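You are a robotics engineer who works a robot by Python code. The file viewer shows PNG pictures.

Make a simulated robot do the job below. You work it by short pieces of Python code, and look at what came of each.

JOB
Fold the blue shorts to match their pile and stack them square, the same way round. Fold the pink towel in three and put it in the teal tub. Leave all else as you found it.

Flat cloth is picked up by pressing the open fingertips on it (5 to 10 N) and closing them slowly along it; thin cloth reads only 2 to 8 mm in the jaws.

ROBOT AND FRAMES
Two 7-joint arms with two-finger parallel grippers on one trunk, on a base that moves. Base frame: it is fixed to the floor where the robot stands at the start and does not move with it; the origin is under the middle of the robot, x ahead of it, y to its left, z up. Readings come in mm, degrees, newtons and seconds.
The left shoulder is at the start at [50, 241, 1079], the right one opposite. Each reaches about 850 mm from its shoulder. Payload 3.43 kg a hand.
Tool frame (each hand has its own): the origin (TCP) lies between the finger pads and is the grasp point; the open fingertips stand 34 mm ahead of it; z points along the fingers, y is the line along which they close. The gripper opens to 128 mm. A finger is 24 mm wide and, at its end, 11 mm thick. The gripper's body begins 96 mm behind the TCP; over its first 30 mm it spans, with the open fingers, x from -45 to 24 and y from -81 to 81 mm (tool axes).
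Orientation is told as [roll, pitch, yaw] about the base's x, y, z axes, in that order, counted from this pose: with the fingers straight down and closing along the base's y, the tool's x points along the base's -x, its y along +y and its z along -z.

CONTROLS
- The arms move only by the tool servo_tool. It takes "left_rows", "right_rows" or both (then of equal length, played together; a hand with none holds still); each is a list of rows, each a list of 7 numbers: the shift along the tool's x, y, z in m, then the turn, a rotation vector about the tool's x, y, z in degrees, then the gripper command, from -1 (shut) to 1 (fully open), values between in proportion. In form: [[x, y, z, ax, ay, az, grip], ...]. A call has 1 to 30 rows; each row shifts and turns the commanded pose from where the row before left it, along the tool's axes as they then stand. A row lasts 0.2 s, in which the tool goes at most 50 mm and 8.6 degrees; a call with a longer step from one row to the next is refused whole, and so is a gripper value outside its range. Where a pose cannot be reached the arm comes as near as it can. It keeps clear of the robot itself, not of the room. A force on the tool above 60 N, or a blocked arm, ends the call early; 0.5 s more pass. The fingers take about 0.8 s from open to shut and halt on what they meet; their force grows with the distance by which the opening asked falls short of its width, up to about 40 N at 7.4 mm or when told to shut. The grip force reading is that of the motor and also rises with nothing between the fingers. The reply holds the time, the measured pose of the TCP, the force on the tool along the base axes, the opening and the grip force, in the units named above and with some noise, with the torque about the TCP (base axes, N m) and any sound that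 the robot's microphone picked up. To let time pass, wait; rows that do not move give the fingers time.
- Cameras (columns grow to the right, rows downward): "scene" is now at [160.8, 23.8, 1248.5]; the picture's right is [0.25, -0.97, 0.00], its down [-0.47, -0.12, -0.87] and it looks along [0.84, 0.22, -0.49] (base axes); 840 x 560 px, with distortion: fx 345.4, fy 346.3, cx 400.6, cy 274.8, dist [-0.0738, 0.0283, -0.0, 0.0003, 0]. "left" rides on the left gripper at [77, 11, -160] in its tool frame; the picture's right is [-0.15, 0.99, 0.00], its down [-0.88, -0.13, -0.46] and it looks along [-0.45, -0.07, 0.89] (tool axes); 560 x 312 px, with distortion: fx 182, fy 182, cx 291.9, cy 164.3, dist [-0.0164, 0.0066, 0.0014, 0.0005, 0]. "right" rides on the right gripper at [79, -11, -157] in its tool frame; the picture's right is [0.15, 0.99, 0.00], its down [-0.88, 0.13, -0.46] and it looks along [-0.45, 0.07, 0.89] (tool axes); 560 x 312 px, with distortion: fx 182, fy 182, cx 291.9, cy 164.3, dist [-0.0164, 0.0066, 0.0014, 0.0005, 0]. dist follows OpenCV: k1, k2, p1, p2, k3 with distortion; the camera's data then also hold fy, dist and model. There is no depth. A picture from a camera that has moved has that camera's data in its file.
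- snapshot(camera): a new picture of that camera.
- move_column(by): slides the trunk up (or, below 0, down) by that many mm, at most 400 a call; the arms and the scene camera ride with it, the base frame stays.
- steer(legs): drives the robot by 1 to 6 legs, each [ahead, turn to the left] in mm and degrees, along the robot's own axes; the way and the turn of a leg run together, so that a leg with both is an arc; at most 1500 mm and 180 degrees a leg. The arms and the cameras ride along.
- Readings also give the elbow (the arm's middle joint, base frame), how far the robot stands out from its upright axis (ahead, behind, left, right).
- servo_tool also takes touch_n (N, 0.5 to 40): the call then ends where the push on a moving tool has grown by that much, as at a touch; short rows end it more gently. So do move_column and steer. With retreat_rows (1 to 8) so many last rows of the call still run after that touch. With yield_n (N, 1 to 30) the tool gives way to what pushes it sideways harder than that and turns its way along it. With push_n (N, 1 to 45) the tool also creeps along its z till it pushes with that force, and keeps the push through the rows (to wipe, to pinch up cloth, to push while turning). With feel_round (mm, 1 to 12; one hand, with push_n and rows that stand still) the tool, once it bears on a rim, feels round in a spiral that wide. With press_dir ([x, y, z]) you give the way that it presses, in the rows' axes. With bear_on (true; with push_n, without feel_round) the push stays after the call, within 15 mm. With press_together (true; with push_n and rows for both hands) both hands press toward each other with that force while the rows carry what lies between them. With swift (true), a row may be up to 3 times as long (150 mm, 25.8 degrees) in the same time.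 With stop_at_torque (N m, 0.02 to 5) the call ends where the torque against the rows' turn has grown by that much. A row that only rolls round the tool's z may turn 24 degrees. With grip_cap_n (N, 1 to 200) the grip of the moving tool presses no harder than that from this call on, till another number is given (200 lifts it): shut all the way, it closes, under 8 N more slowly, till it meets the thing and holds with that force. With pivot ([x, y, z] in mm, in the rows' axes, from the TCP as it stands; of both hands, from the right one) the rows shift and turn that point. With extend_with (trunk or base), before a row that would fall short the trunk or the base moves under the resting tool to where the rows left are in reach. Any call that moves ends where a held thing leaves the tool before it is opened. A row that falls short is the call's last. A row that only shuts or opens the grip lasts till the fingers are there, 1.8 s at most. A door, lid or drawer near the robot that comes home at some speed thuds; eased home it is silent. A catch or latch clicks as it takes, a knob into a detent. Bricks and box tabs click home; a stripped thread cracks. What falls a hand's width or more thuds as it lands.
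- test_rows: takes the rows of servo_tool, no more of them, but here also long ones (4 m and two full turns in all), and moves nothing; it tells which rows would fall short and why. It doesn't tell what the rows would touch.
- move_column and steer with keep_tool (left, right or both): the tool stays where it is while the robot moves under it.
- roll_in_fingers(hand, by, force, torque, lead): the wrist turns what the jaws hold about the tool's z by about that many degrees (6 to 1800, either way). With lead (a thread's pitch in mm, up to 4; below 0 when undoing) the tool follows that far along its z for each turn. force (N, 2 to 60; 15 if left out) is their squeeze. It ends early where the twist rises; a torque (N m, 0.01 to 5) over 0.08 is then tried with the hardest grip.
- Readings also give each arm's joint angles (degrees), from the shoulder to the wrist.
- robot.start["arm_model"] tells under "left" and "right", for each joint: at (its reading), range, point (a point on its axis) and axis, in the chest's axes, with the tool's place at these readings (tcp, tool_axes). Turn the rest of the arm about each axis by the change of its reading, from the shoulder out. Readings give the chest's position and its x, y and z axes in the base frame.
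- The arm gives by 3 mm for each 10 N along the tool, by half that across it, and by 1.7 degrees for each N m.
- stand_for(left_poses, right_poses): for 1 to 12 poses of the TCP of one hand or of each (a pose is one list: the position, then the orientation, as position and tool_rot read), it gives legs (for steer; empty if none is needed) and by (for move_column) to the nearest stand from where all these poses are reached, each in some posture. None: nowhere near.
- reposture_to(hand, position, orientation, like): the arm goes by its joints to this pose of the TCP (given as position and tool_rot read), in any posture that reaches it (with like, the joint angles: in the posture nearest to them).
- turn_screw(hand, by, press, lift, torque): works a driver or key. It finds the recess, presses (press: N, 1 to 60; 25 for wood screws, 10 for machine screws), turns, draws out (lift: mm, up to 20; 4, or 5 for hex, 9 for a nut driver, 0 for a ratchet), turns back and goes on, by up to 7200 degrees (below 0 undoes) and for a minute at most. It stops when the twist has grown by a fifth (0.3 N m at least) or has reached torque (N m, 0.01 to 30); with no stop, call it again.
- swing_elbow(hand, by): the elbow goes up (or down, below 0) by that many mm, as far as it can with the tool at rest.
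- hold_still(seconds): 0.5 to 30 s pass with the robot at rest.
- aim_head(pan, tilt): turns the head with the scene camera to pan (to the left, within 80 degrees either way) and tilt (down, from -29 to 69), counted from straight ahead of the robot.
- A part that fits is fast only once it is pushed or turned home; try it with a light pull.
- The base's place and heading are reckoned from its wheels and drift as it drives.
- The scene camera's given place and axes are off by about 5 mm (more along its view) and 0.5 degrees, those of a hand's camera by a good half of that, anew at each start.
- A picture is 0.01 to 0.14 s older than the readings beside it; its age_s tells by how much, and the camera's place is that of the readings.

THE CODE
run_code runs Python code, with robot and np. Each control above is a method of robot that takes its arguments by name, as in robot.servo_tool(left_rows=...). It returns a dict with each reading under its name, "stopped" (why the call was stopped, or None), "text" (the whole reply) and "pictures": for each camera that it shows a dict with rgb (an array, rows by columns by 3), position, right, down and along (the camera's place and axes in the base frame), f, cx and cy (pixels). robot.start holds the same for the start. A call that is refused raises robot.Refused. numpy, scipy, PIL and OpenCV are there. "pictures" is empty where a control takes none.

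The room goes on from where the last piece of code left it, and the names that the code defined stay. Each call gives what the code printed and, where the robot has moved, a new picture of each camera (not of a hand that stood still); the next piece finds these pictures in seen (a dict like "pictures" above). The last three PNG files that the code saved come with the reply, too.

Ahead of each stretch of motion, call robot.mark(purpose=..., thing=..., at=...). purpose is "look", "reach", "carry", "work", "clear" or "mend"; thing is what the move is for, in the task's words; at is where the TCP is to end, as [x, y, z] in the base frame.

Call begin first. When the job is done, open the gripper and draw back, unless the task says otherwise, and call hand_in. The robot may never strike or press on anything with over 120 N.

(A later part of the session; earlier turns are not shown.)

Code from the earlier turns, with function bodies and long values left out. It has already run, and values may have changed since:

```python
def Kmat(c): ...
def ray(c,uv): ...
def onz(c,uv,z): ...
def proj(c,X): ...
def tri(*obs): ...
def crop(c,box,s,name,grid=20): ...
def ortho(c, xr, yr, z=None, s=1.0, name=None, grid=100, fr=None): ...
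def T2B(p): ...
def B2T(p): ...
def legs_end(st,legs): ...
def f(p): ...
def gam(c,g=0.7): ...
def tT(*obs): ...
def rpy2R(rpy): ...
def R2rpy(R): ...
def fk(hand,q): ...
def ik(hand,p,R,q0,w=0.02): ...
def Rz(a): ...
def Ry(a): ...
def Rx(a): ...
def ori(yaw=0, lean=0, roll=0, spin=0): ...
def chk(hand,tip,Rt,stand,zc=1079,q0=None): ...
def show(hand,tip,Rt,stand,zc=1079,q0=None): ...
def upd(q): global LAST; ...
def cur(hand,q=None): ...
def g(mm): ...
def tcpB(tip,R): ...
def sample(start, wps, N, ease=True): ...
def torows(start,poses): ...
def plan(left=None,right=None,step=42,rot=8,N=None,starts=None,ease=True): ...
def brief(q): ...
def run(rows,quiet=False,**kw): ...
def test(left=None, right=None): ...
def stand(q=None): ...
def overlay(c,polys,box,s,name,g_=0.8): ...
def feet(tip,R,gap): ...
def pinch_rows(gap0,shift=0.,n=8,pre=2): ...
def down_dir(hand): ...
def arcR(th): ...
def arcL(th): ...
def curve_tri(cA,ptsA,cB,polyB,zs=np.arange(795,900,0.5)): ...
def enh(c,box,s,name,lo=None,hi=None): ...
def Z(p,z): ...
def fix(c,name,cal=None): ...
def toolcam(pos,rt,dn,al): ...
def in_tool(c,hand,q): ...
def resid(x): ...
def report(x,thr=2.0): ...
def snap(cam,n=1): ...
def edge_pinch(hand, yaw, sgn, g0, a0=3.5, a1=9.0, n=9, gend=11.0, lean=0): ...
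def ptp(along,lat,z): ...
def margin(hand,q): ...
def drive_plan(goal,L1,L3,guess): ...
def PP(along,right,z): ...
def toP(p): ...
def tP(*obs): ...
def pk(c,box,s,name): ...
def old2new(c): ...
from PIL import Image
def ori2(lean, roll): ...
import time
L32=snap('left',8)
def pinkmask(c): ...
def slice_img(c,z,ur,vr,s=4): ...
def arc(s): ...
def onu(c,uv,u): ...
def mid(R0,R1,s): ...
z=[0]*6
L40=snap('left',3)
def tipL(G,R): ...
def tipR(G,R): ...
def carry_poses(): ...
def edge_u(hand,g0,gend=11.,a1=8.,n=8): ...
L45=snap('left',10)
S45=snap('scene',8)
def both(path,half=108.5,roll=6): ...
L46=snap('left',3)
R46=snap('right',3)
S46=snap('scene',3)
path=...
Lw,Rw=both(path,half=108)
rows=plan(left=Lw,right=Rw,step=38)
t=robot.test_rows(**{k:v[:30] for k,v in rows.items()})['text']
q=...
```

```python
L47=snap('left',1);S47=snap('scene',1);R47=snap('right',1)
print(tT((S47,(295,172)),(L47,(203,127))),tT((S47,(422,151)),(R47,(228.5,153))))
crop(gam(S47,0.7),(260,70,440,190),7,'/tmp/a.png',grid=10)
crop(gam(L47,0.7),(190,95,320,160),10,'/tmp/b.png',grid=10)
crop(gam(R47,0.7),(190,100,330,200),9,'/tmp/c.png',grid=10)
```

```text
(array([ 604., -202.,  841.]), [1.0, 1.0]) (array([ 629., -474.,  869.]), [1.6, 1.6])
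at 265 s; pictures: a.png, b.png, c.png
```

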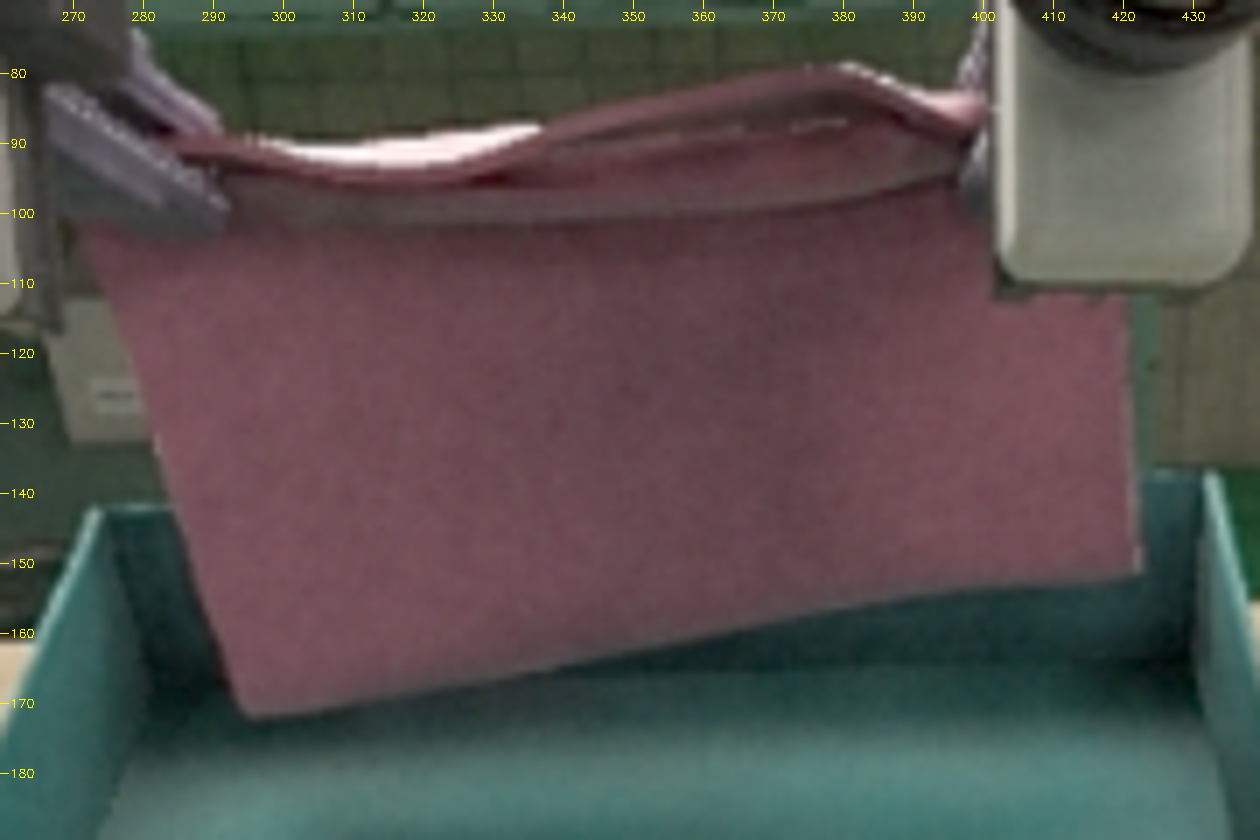

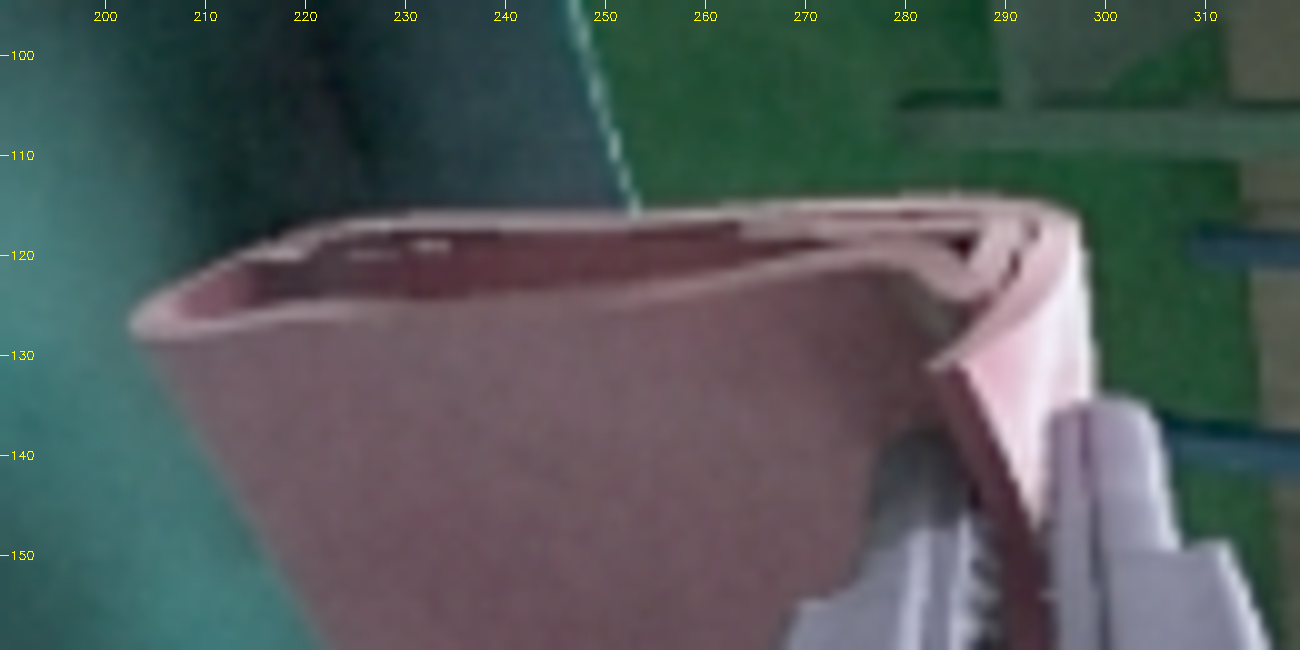

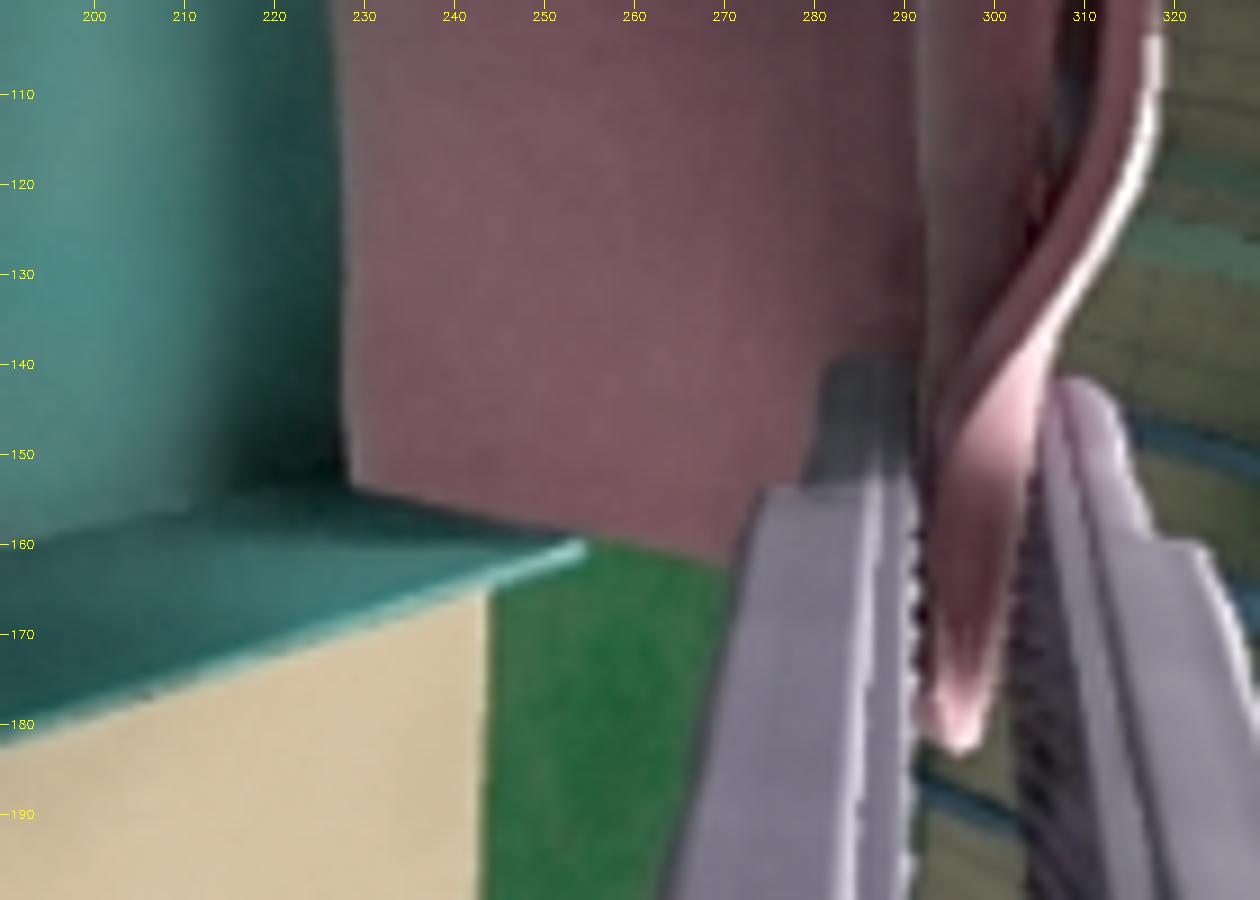

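```python
Lpath=[(0.16,639,978,56),(0.27,633,953,54),(0.45,595,935,46),(0.72,540,884,32),(1,481,828,19)]
Rpath=[(0.16,628,956,56),(0.27,623,930,54),(0.45,591,913,48),(0.72,546,870,37),(1,498,824,26)]
Lw=[(s,np.array([u,-217,zz],float),ori2(le,-6),0) for s,u,zz,le in Lpath]
Rw=[(s,np.array([u,-433.5,zz],float),ori2(le,6),0) for s,u,zz,le in Rpath]
rows=plan(left=Lw,right=Rw,step=20,rot=5)
t=robot.test_rows(**rows)['text'];print(len(rows['left_rows']),t)
if t.startswith('every row'):
    q=run(rows)
    L48=snap('left',2);R48=snap('right',2);S48=snap('scene',2)
    crop(gam(S48,0.8),(200,60,520,260),4,'/tmp/a.png')
    for c,n in ((L48,'b'),(R48,'c')):
        crop(gam(c,0.9),(160,0,520,230),4,'/tmp/%s.png'%n)
```

```text
16 every row is in reach
t 269.1 stopped None stand (-192.1, -407.8, -1.0) zc 1085
 left tip [ 481.3 -217.3  829.3] z-axis [ 0.32 -0.11 -0.94] y-axis [ 0.94 -0.    0.33] F [1.1, -2.2, 2.5] gap 6.5 gF 17.5 q [95, 31, -100, 66, 91, -66, -54]
 right tip [ 497.1 -434.1  825.2] z-axis [ 0.44  0.1  -0.89] y-axis [ 0.9  -0.    0.44] F [-1.1, 3.6, 0.7] gap 12.4 gF 37.1 q [77, 4, -67, 55, -128, 77, -46]
 * left joints allow a turn about the tool's z of: [110.0, -220.0]
 * right joints allow a turn about the tool's z of: [230.0, -130.0]
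at 270 s; pictures: scene, right, left, a.png, b.png, c.png
```

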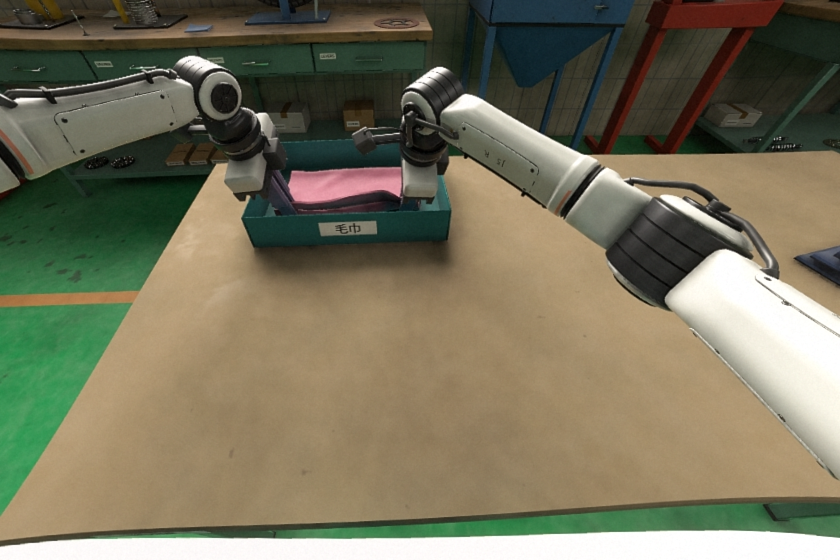

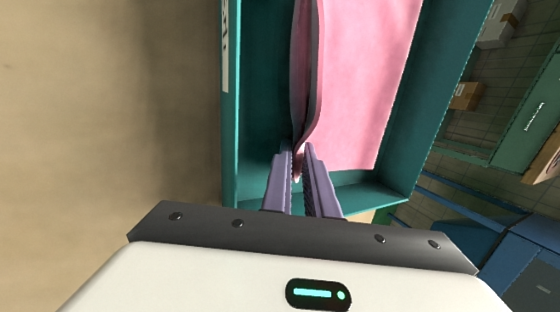

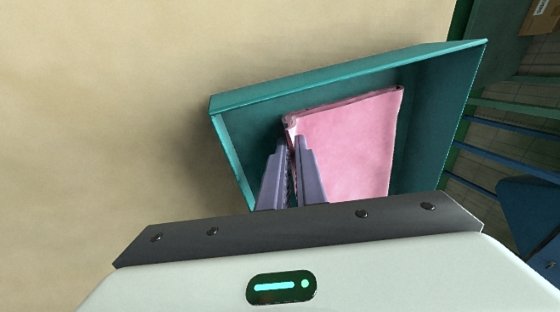

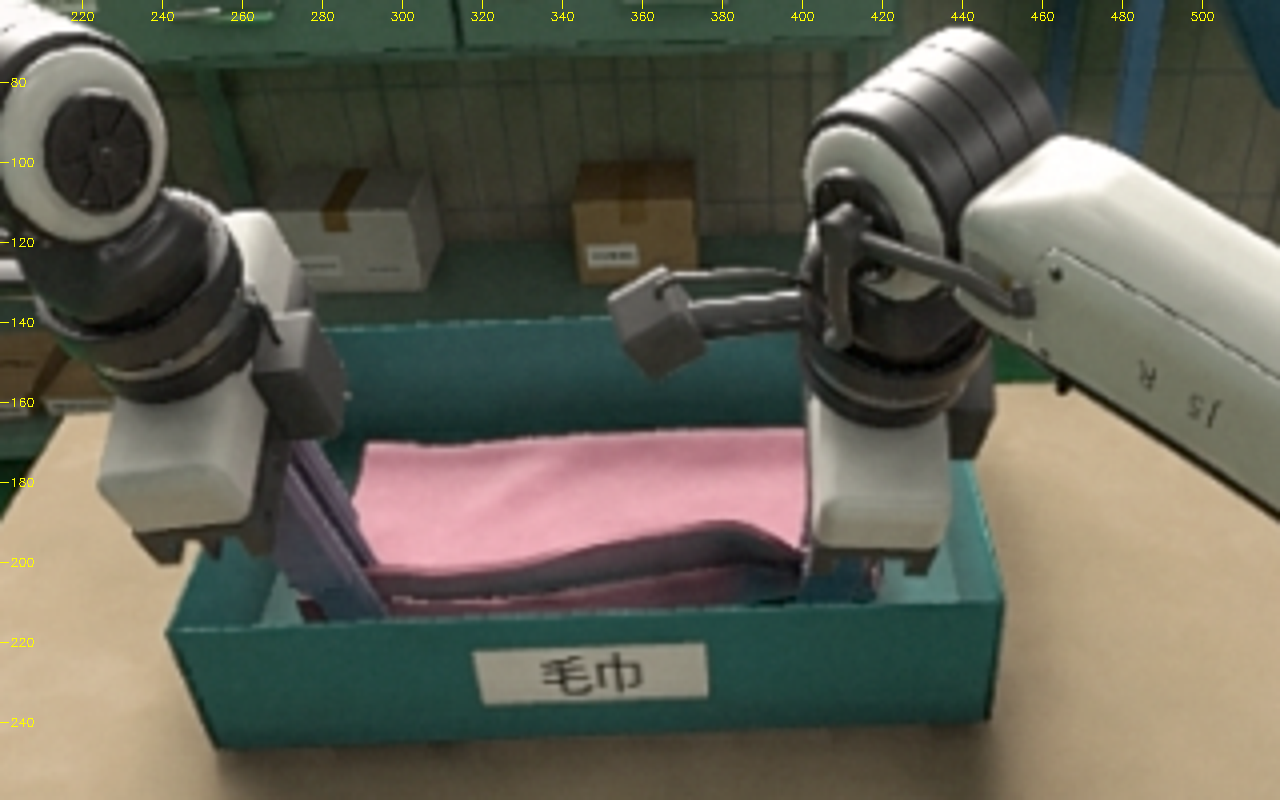

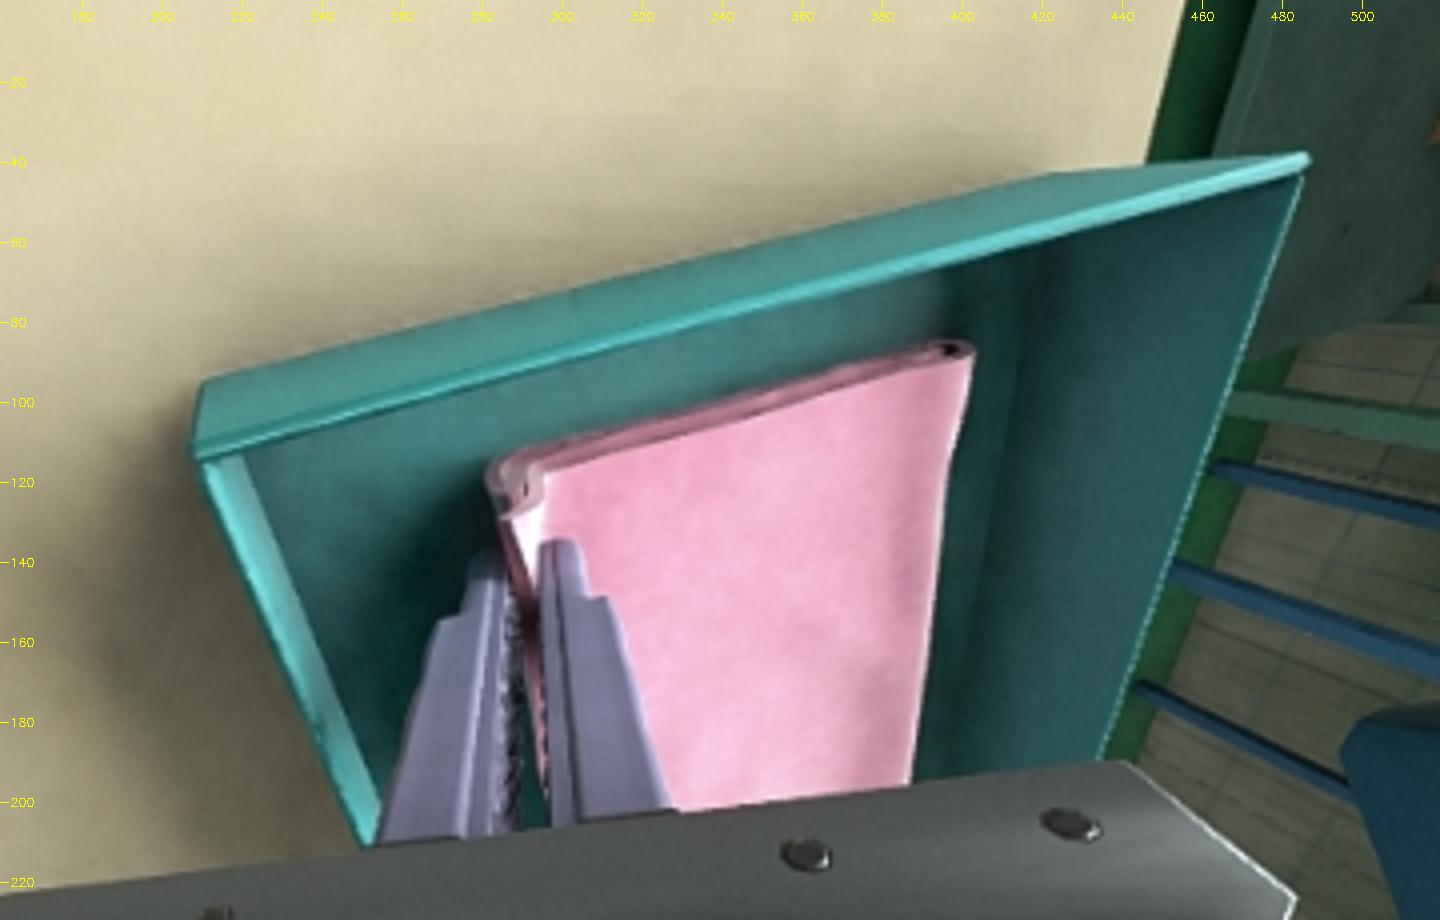

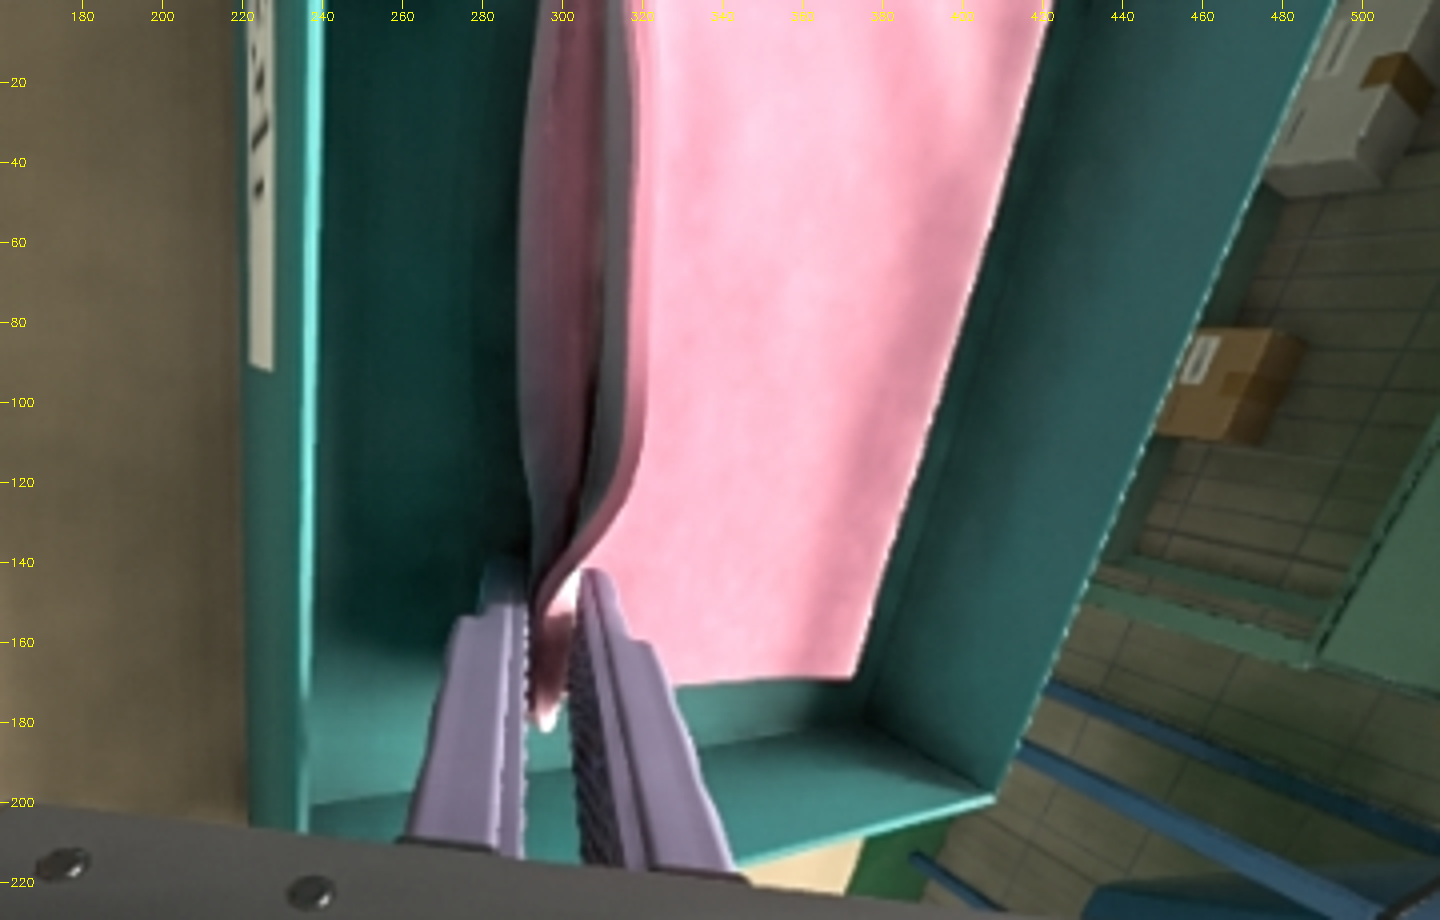

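```python
pl,Rl=cur('left');pr,Rr=cur('right')
st0={'left':(pl,Rl,30),'right':(pr,Rr,36)}
fL,fR=np.array([455,-195,965.]),np.array([460,-462,965.])
rows=plan(left=[(0.45,pl+[-4,0,62],Rl,32),(1,fL,ori2(24,-10),60)],right=[(0.45,pr+[-8,0,64],Rr,38),(1,fR,ori2(28,12),60)],starts=st0,step=24)
rows['left_rows']=[z+[g(30)]]+rows['left_rows'];rows['right_rows']=[z+[g(36)]]+rows['right_rows']
t=robot.test_rows(**rows)['text'];print(len(rows['left_rows']),t)
if t.startswith('every row'):
    robot.mark(purpose="clear",thing="pink towel",at=[float(x) for x in tcpB(fL,ori2(24,-10))])
    q=run(rows)
    time.sleep(0.5)
    L49=snap('left',4);R49=snap('right',4);S49=snap('scene',4)
    crop(gam(S49,0.8),(220,110,480,260),5,'/tmp/a.png')
    for c,n in ((L49,'b'),(R49,'c')):
        crop(gam(c,0.9),(160,0,460,220),5,'/tmp/%s.png'%n)
```

```text
9 every row is in reach
t 272.2 stopped None stand (-192.1, -407.8, -1.0) zc 1086
 left tip [ 454.6 -194.7  964.7] z-axis [ 0.4  -0.18 -0.9 ] y-axis [ 0.91 -0.    0.41] F [1.5, -0.7, 2.3] gap 60.4 gF 0.2 q [107, 42, -94, 78, 95, -74, -54]
 right tip [ 460.7 -461.8  965.1] z-axis [ 0.45  0.21 -0.87] y-axis [0.89 0.   0.46] F [-2.0, 2.9, 2.7] gap 60.4 gF 0.1 q [84, 14, -57, 72, -120, 91, -45]
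 * left joints allow a turn about the tool's z of: [110.0, -230.0]
 * right joints allow a turn about the tool's z of: [240.0, -130.0]
at 272 s; pictures: scene, right, left, a.png, b.png, c.png
```

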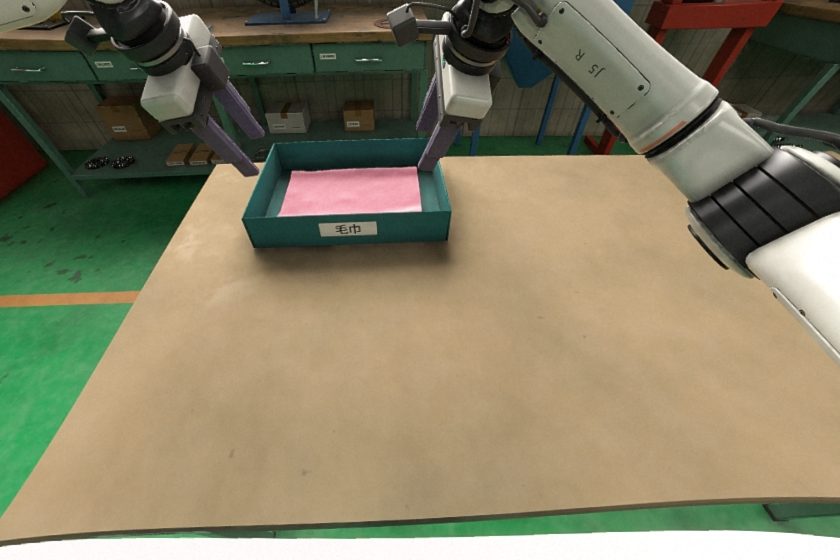

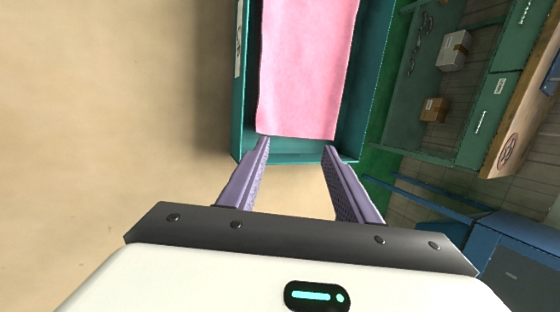

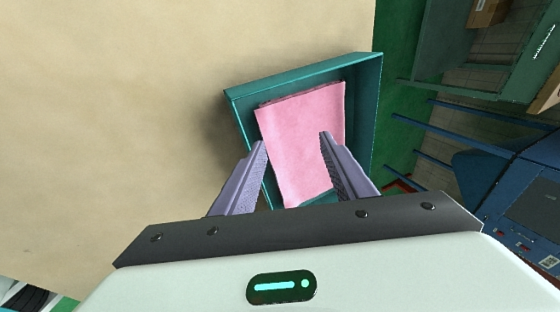

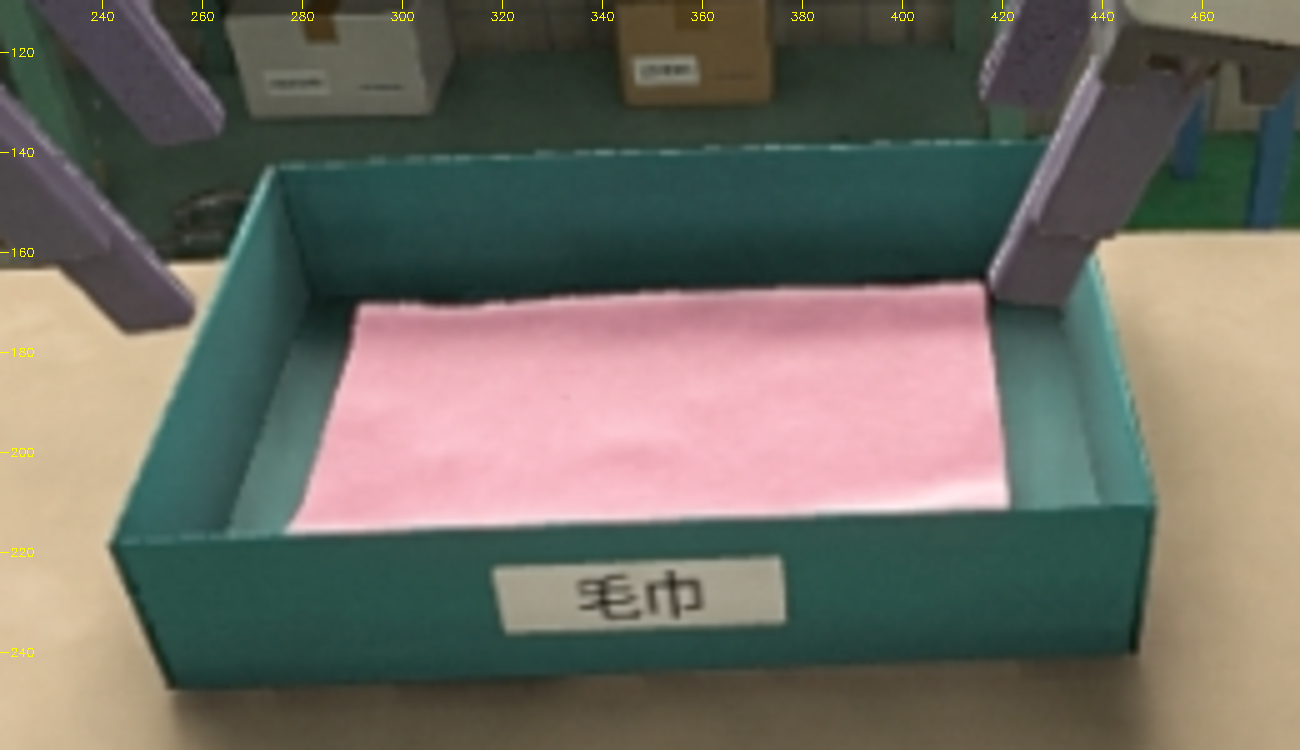

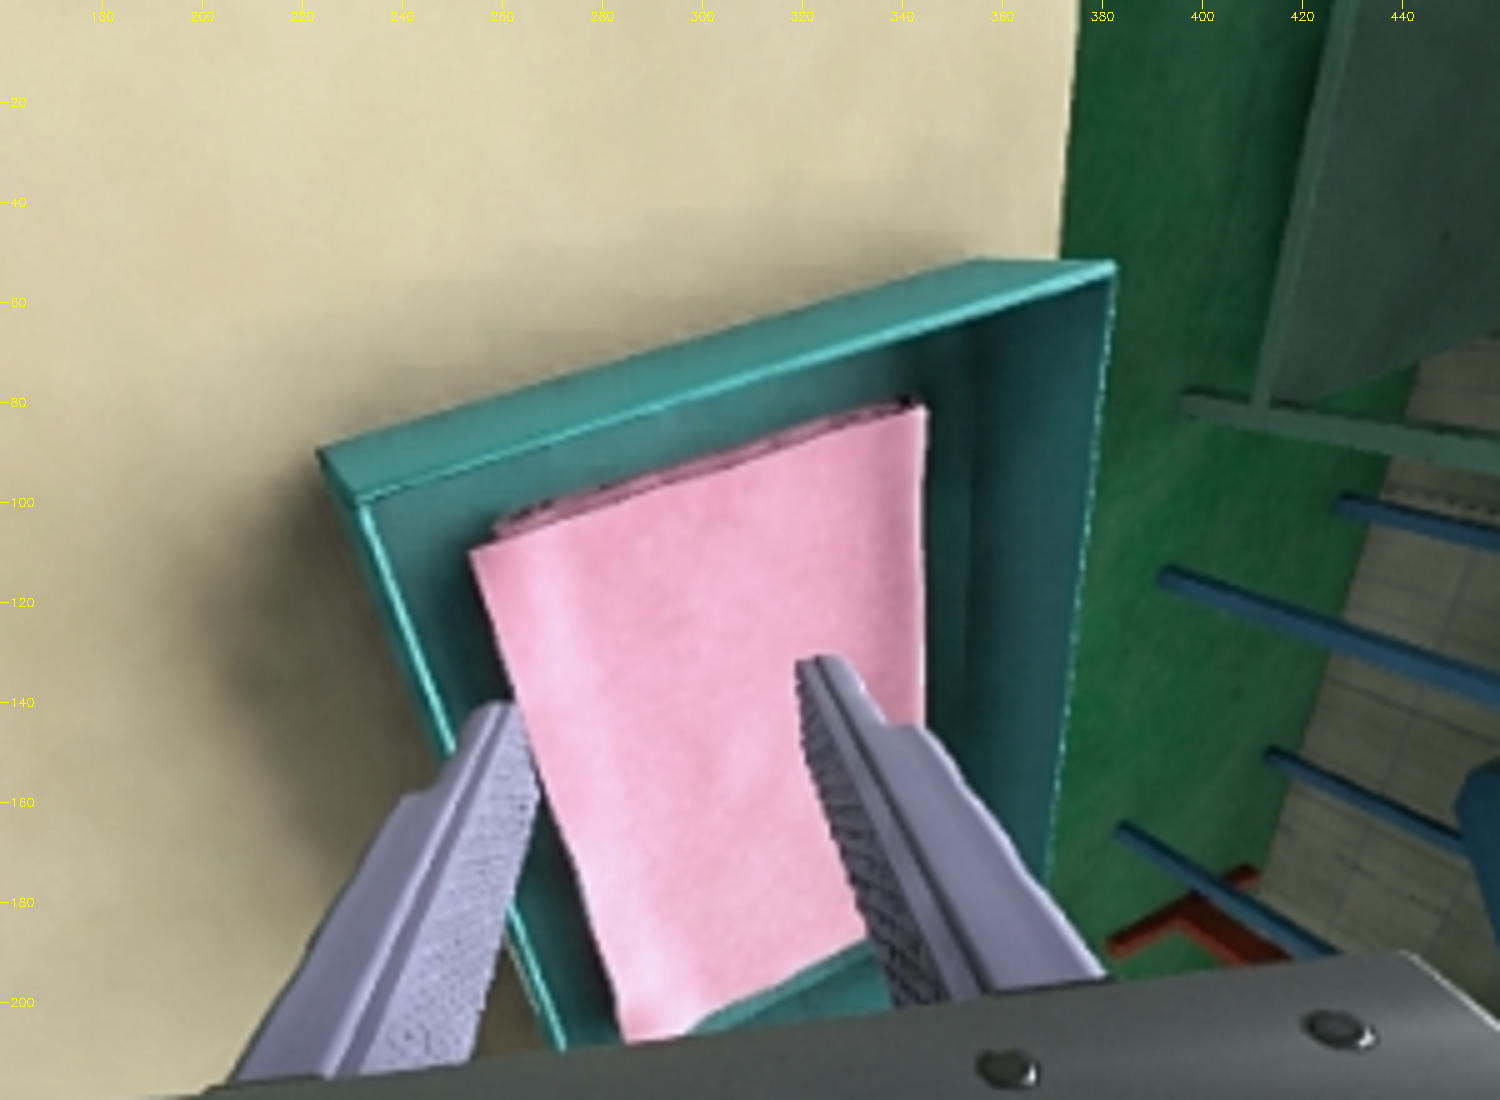

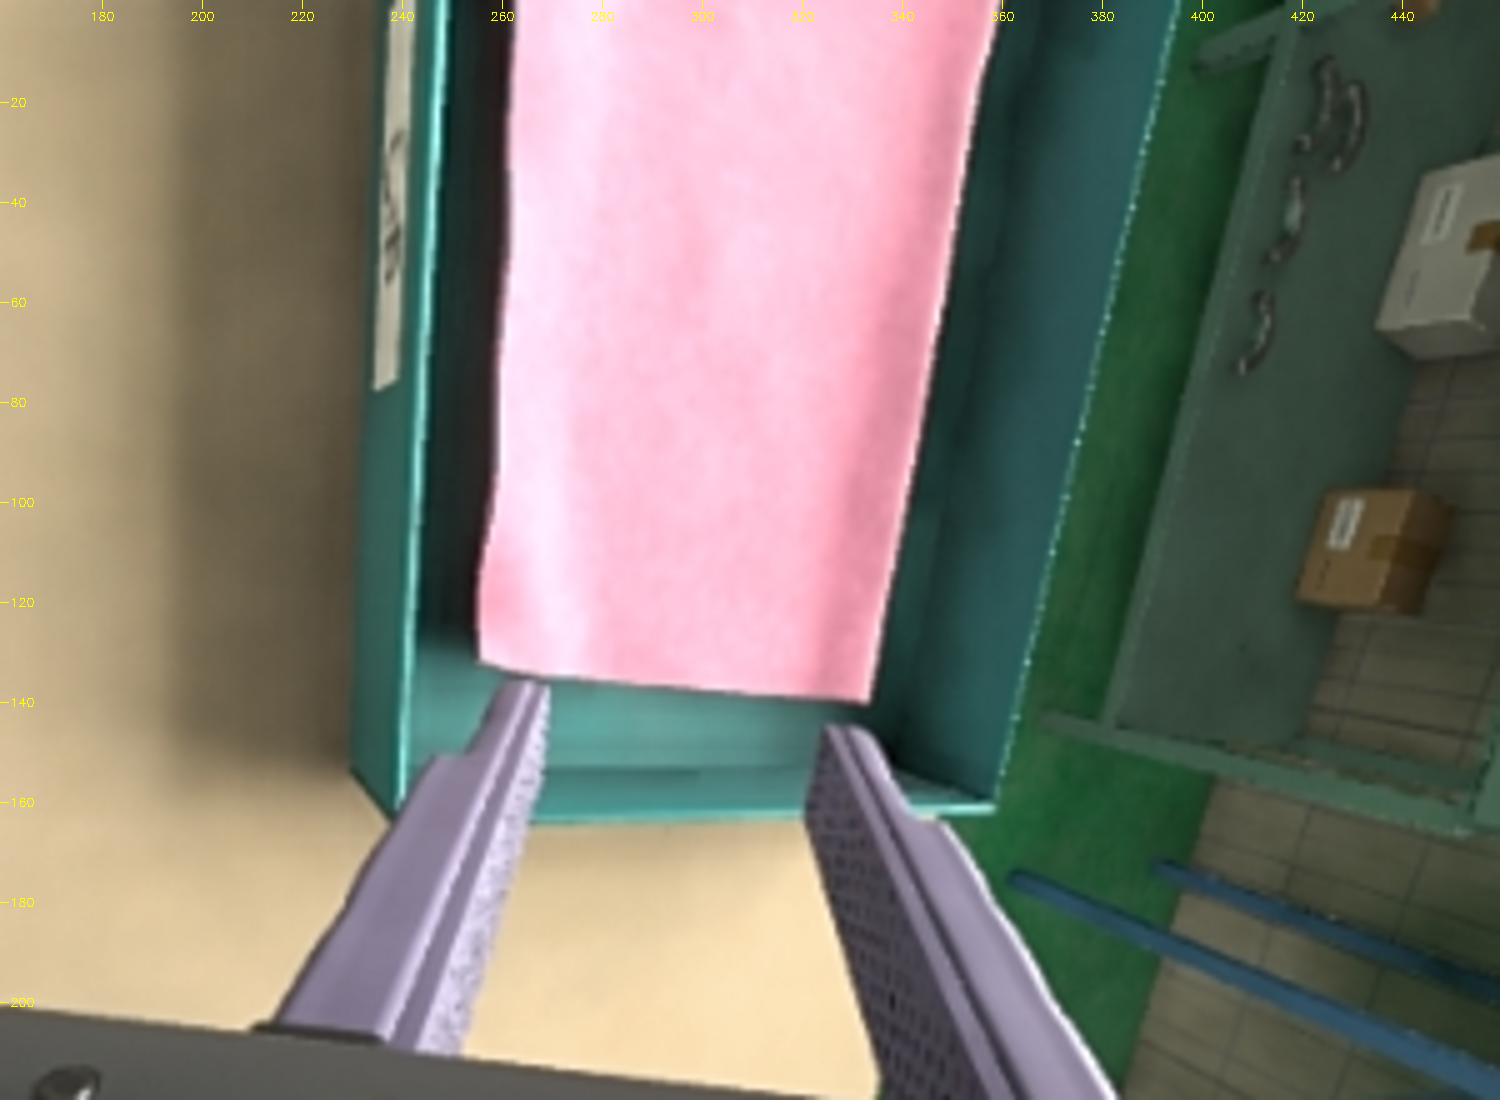

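```python
print('farL',tT((S49,(291.5,170.5)),(L49,(345,81))),'farR',tT((S49,(416,166.3)),(R49,(333,140))))
print('nearL',B2T(onz(L49,(253.5,109.5),830)).round(0),'nearR',tT((R49,(255.5,132)),(L49,(285,208))),B2T(onz(R49,(255.5,132),830)).round(0))
print('tub rim',[B2T(onz(S49,p,871)).round(0) for p in [(241.5,217.5),(450.5,210.3)]])
gL,gR=np.array([290,-150,1000.]),np.array([290,-620,1000.])
rows=plan(left=[(1,gL,ori2(20,-12),100)],right=[(1,gR,ori2(20,12),100)],step=36)
t=robot.test_rows(**rows)['text'];print(len(rows['left_rows']),t)
if t.startswith('every row'):
    robot.mark(purpose="clear",thing="pink towel",at=[float(x) for x in tcpB(gL,ori2(20,-12))])
    q=run(rows)
    L50=snap('left',4);R50=snap('right',4);S50=snap('scene',4)
    crop(gam(L32,0.7),(140,70,230,130),14,'/tmp/a.png',grid=10)
    crop(gam(L40,0.7),(0,190,170,250),9,'/tmp/b.png',grid=10)
    crop(gam(L50,0.8),(320,20,480,170),7,'/tmp/c.png',grid=10)
```

```text
farL (array([ 632., -186.,  829.]), [0.4, 0.4]) farR (array([ 639., -463.,  827.]), [1.2, 1.2])
nearL [ 446. -187.  830.] nearR (array([ 459., -462.,  818.]), [2.4, 2.4]) [ 458. -461.  830.]
tub rim [array([ 416., -150.,  871.]), array([ 421., -507.,  871.])]
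8 every row is in reach
t 274.4 stopped None stand (-192.1, -407.7, -1.0) zc 1086
 left tip [ 290.3 -150.5 1001.1] z-axis [ 0.33 -0.2  -0.92] y-axis [0.94 0.01 0.34] F [0.5, -0.8, 1.4] gap 100.5 gF 0.2 q [116, 66, -91, 110, 102, -86, -44]
 right tip [ 289.5 -619.3  999.4] z-axis [ 0.34  0.21 -0.92] y-axis [0.94 0.   0.35] F [-1.6, 2.2, 0.1] gap 100.3 gF 0.0 q [86, 51, -53, 110, -91, 101, -36]
 * left joints allow a turn about the tool's z of: [120.0, -220.0]
 * right joints allow a turn about the tool's z of: [210.0, -130.0]
at 274 s; pictures: scene, right, left, a.png, b.png, c.png
```

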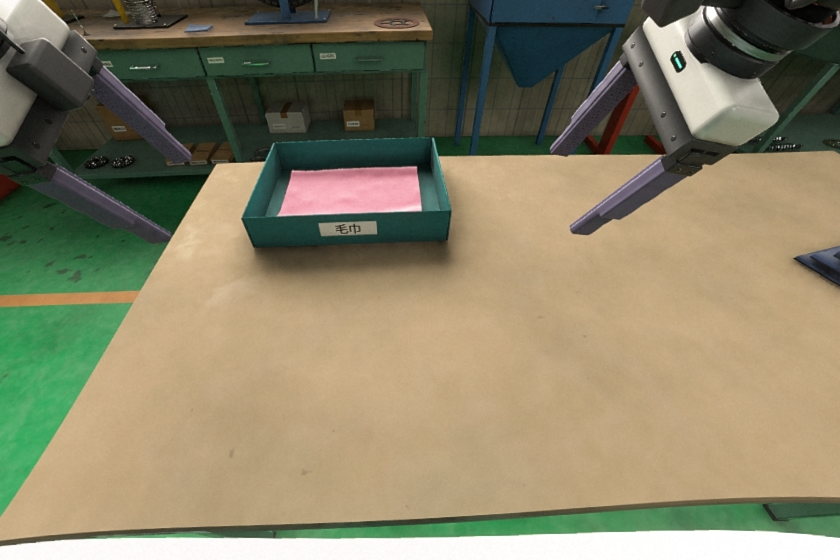

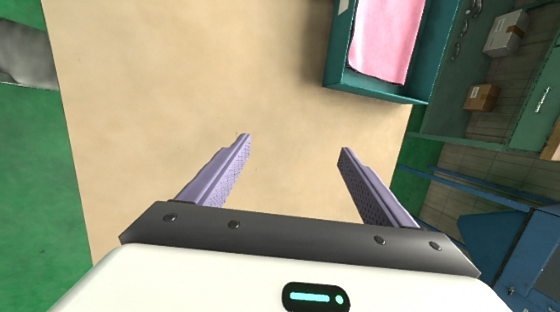

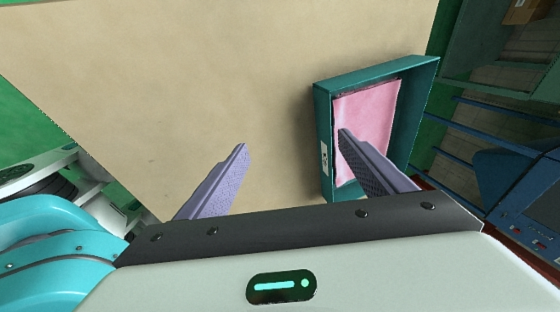

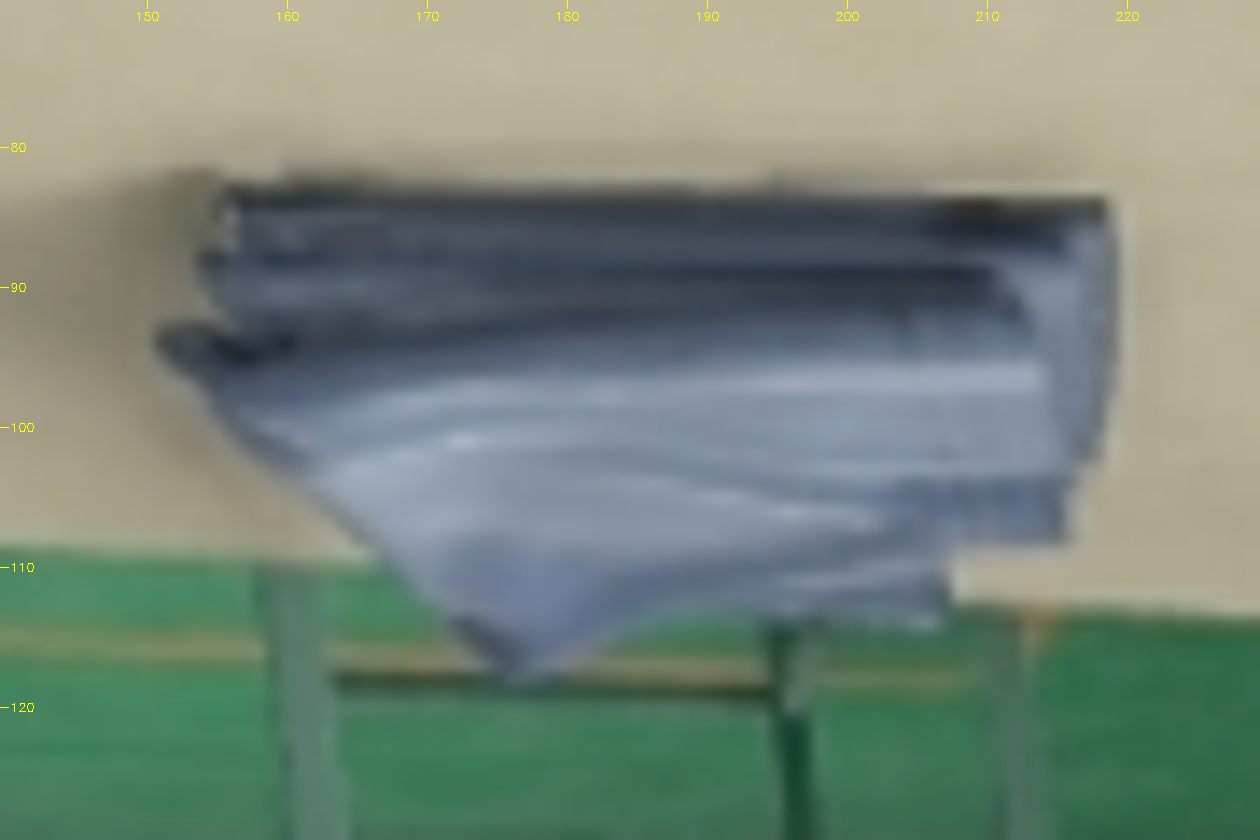

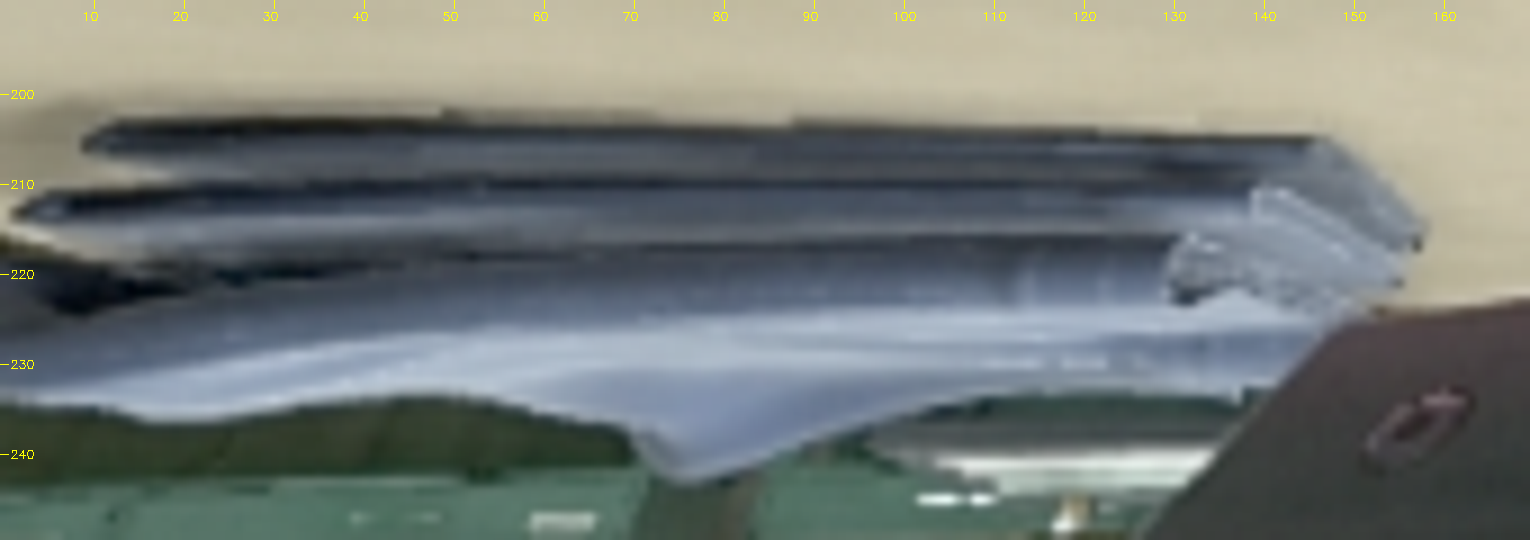

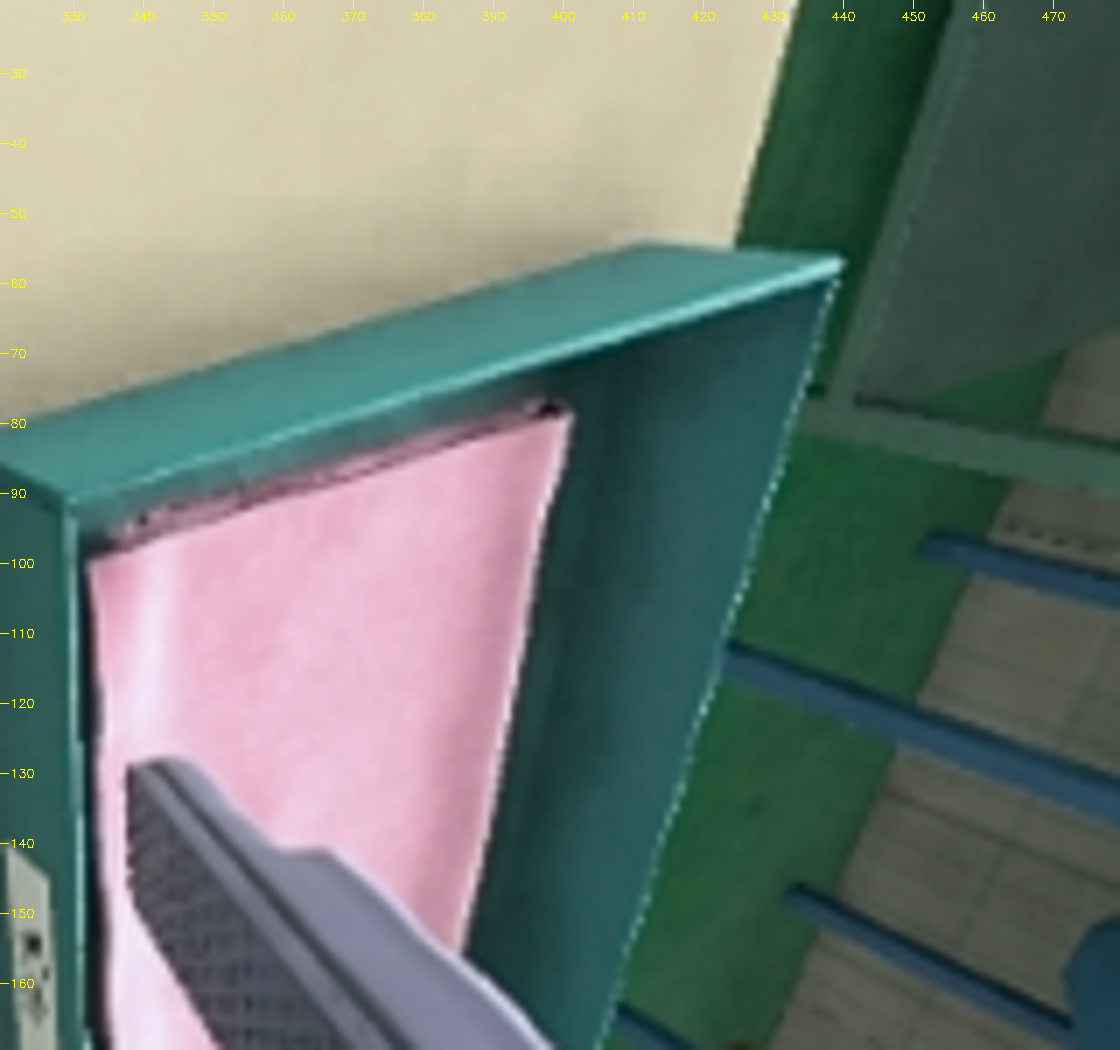

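```python
names=[k for k in globals() if len(k)<=4 and k[0] in 'SLR' and k[1:].isdigit() and isinstance(globals()[k],dict)]
print(sorted(names,key=lambda k:(int(k[1:]),k[0])))
for k in sorted(names,key=lambda k:int(k[1:])):
    if k[0]=='S' and 20<=int(k[1:])<=27: print(k,B2T(np.array(globals()[k]['position'],float)).round(0),np.round(globals()[k]['along'],2))
ims=[np.clip(gam(globals()[k],0.7)['rgb'],0,255).astype(np.uint8) for k in ('S23','S24','S25','S26') if k in globals()]
while len(ims)<4: ims.append(np.zeros_like(ims[0]))
Image.fromarray(np.vstack([np.hstack(ims[:2]),np.hstack(ims[2:])])).save('/tmp/a.png')
```

```text
['L0', 'R0', 'S0', 'S1', 'L2', 'R2', 'S2', 'L3', 'R3', 'S3', 'S4', 'L5', 'R5', 'S5', 'L6', 'R6', 'S6', 'L7', 'S7', 'L8', 'R8', 'S8', 'R9', 'L10', 'R10', 'S10', 'R11', 'S11', 'L12', 'R12', 'S12', 'L13', 'R13', 'S13', 'L14', 'R14', 'S14', 'L15', 'R15', 'S15', 'L16', 'R16', 'S16', 'L17', 'R17', 'S17', 'L18', 'R18', 'S18', 'L19', 'R19', 'S19', 'L20', 'R20', 'S20', 'L21', 'R21', 'S21', 'L22', 'R22', 'S22', 'L23', 'R23', 'S23', 'R24', 'S24', 'L25', 'R25', 'S25', 'L26', 'R26', 'S26', 'L27', 'R27', 'S27', 'S28', 'L29', 'R29', 'S29', 'R30', 'L31', 'R31', 'S31', 'L32', 'R32', 'S32', 'L33', 'R33', 'S33', 'L34', 'R34', 'S34', 'L35', 'R35', 'S35', 'L36', 'R36', 'S36', 'L37', 'R37', 'S37', 'L38', 'R38', 'S38', 'L39', 'R39', 'S39', 'L40', 'R40', 'S40', 'L41', 'R41', 'S41', 'L42', 'R42', 'S42', 'L43', 'R43', 'S43', 'L44', 'R44', 'S44', 'L45', 'R45', 'S45', 'L46', 'R46', 'S46', 'L47', 'R47', 'S47', 'L48', 'R48', 'S48', 'L49', 'R49', 'S49', 'L50', 'R50', 'S50']
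S20 [ -186. -1409.  1350.] [ 0.53  0.41 -0.74]
S21 [ -186. -1409.  1350.] [ 0.53  0.41 -0.74]
S22 [ -186. -1410.  1350.] [ 0.53  0.41 -0.74]
S23 [ -186. -1409.  1350.] [ 0.53  0.41 -0.74]
S24 [ -186. -1410.  1350.] [ 0.53  0.41 -0.74]
S25 [ -186. -1409.  1350.] [ 0.53  0.41 -0.74]
S26 [ -186. -1409.  1350.] [ 0.53  0.41 -0.74]
S27 [ -51. -411. 1350.] [ 0.62  0.25 -0.74]
at 274 s; pictures: a.png
```

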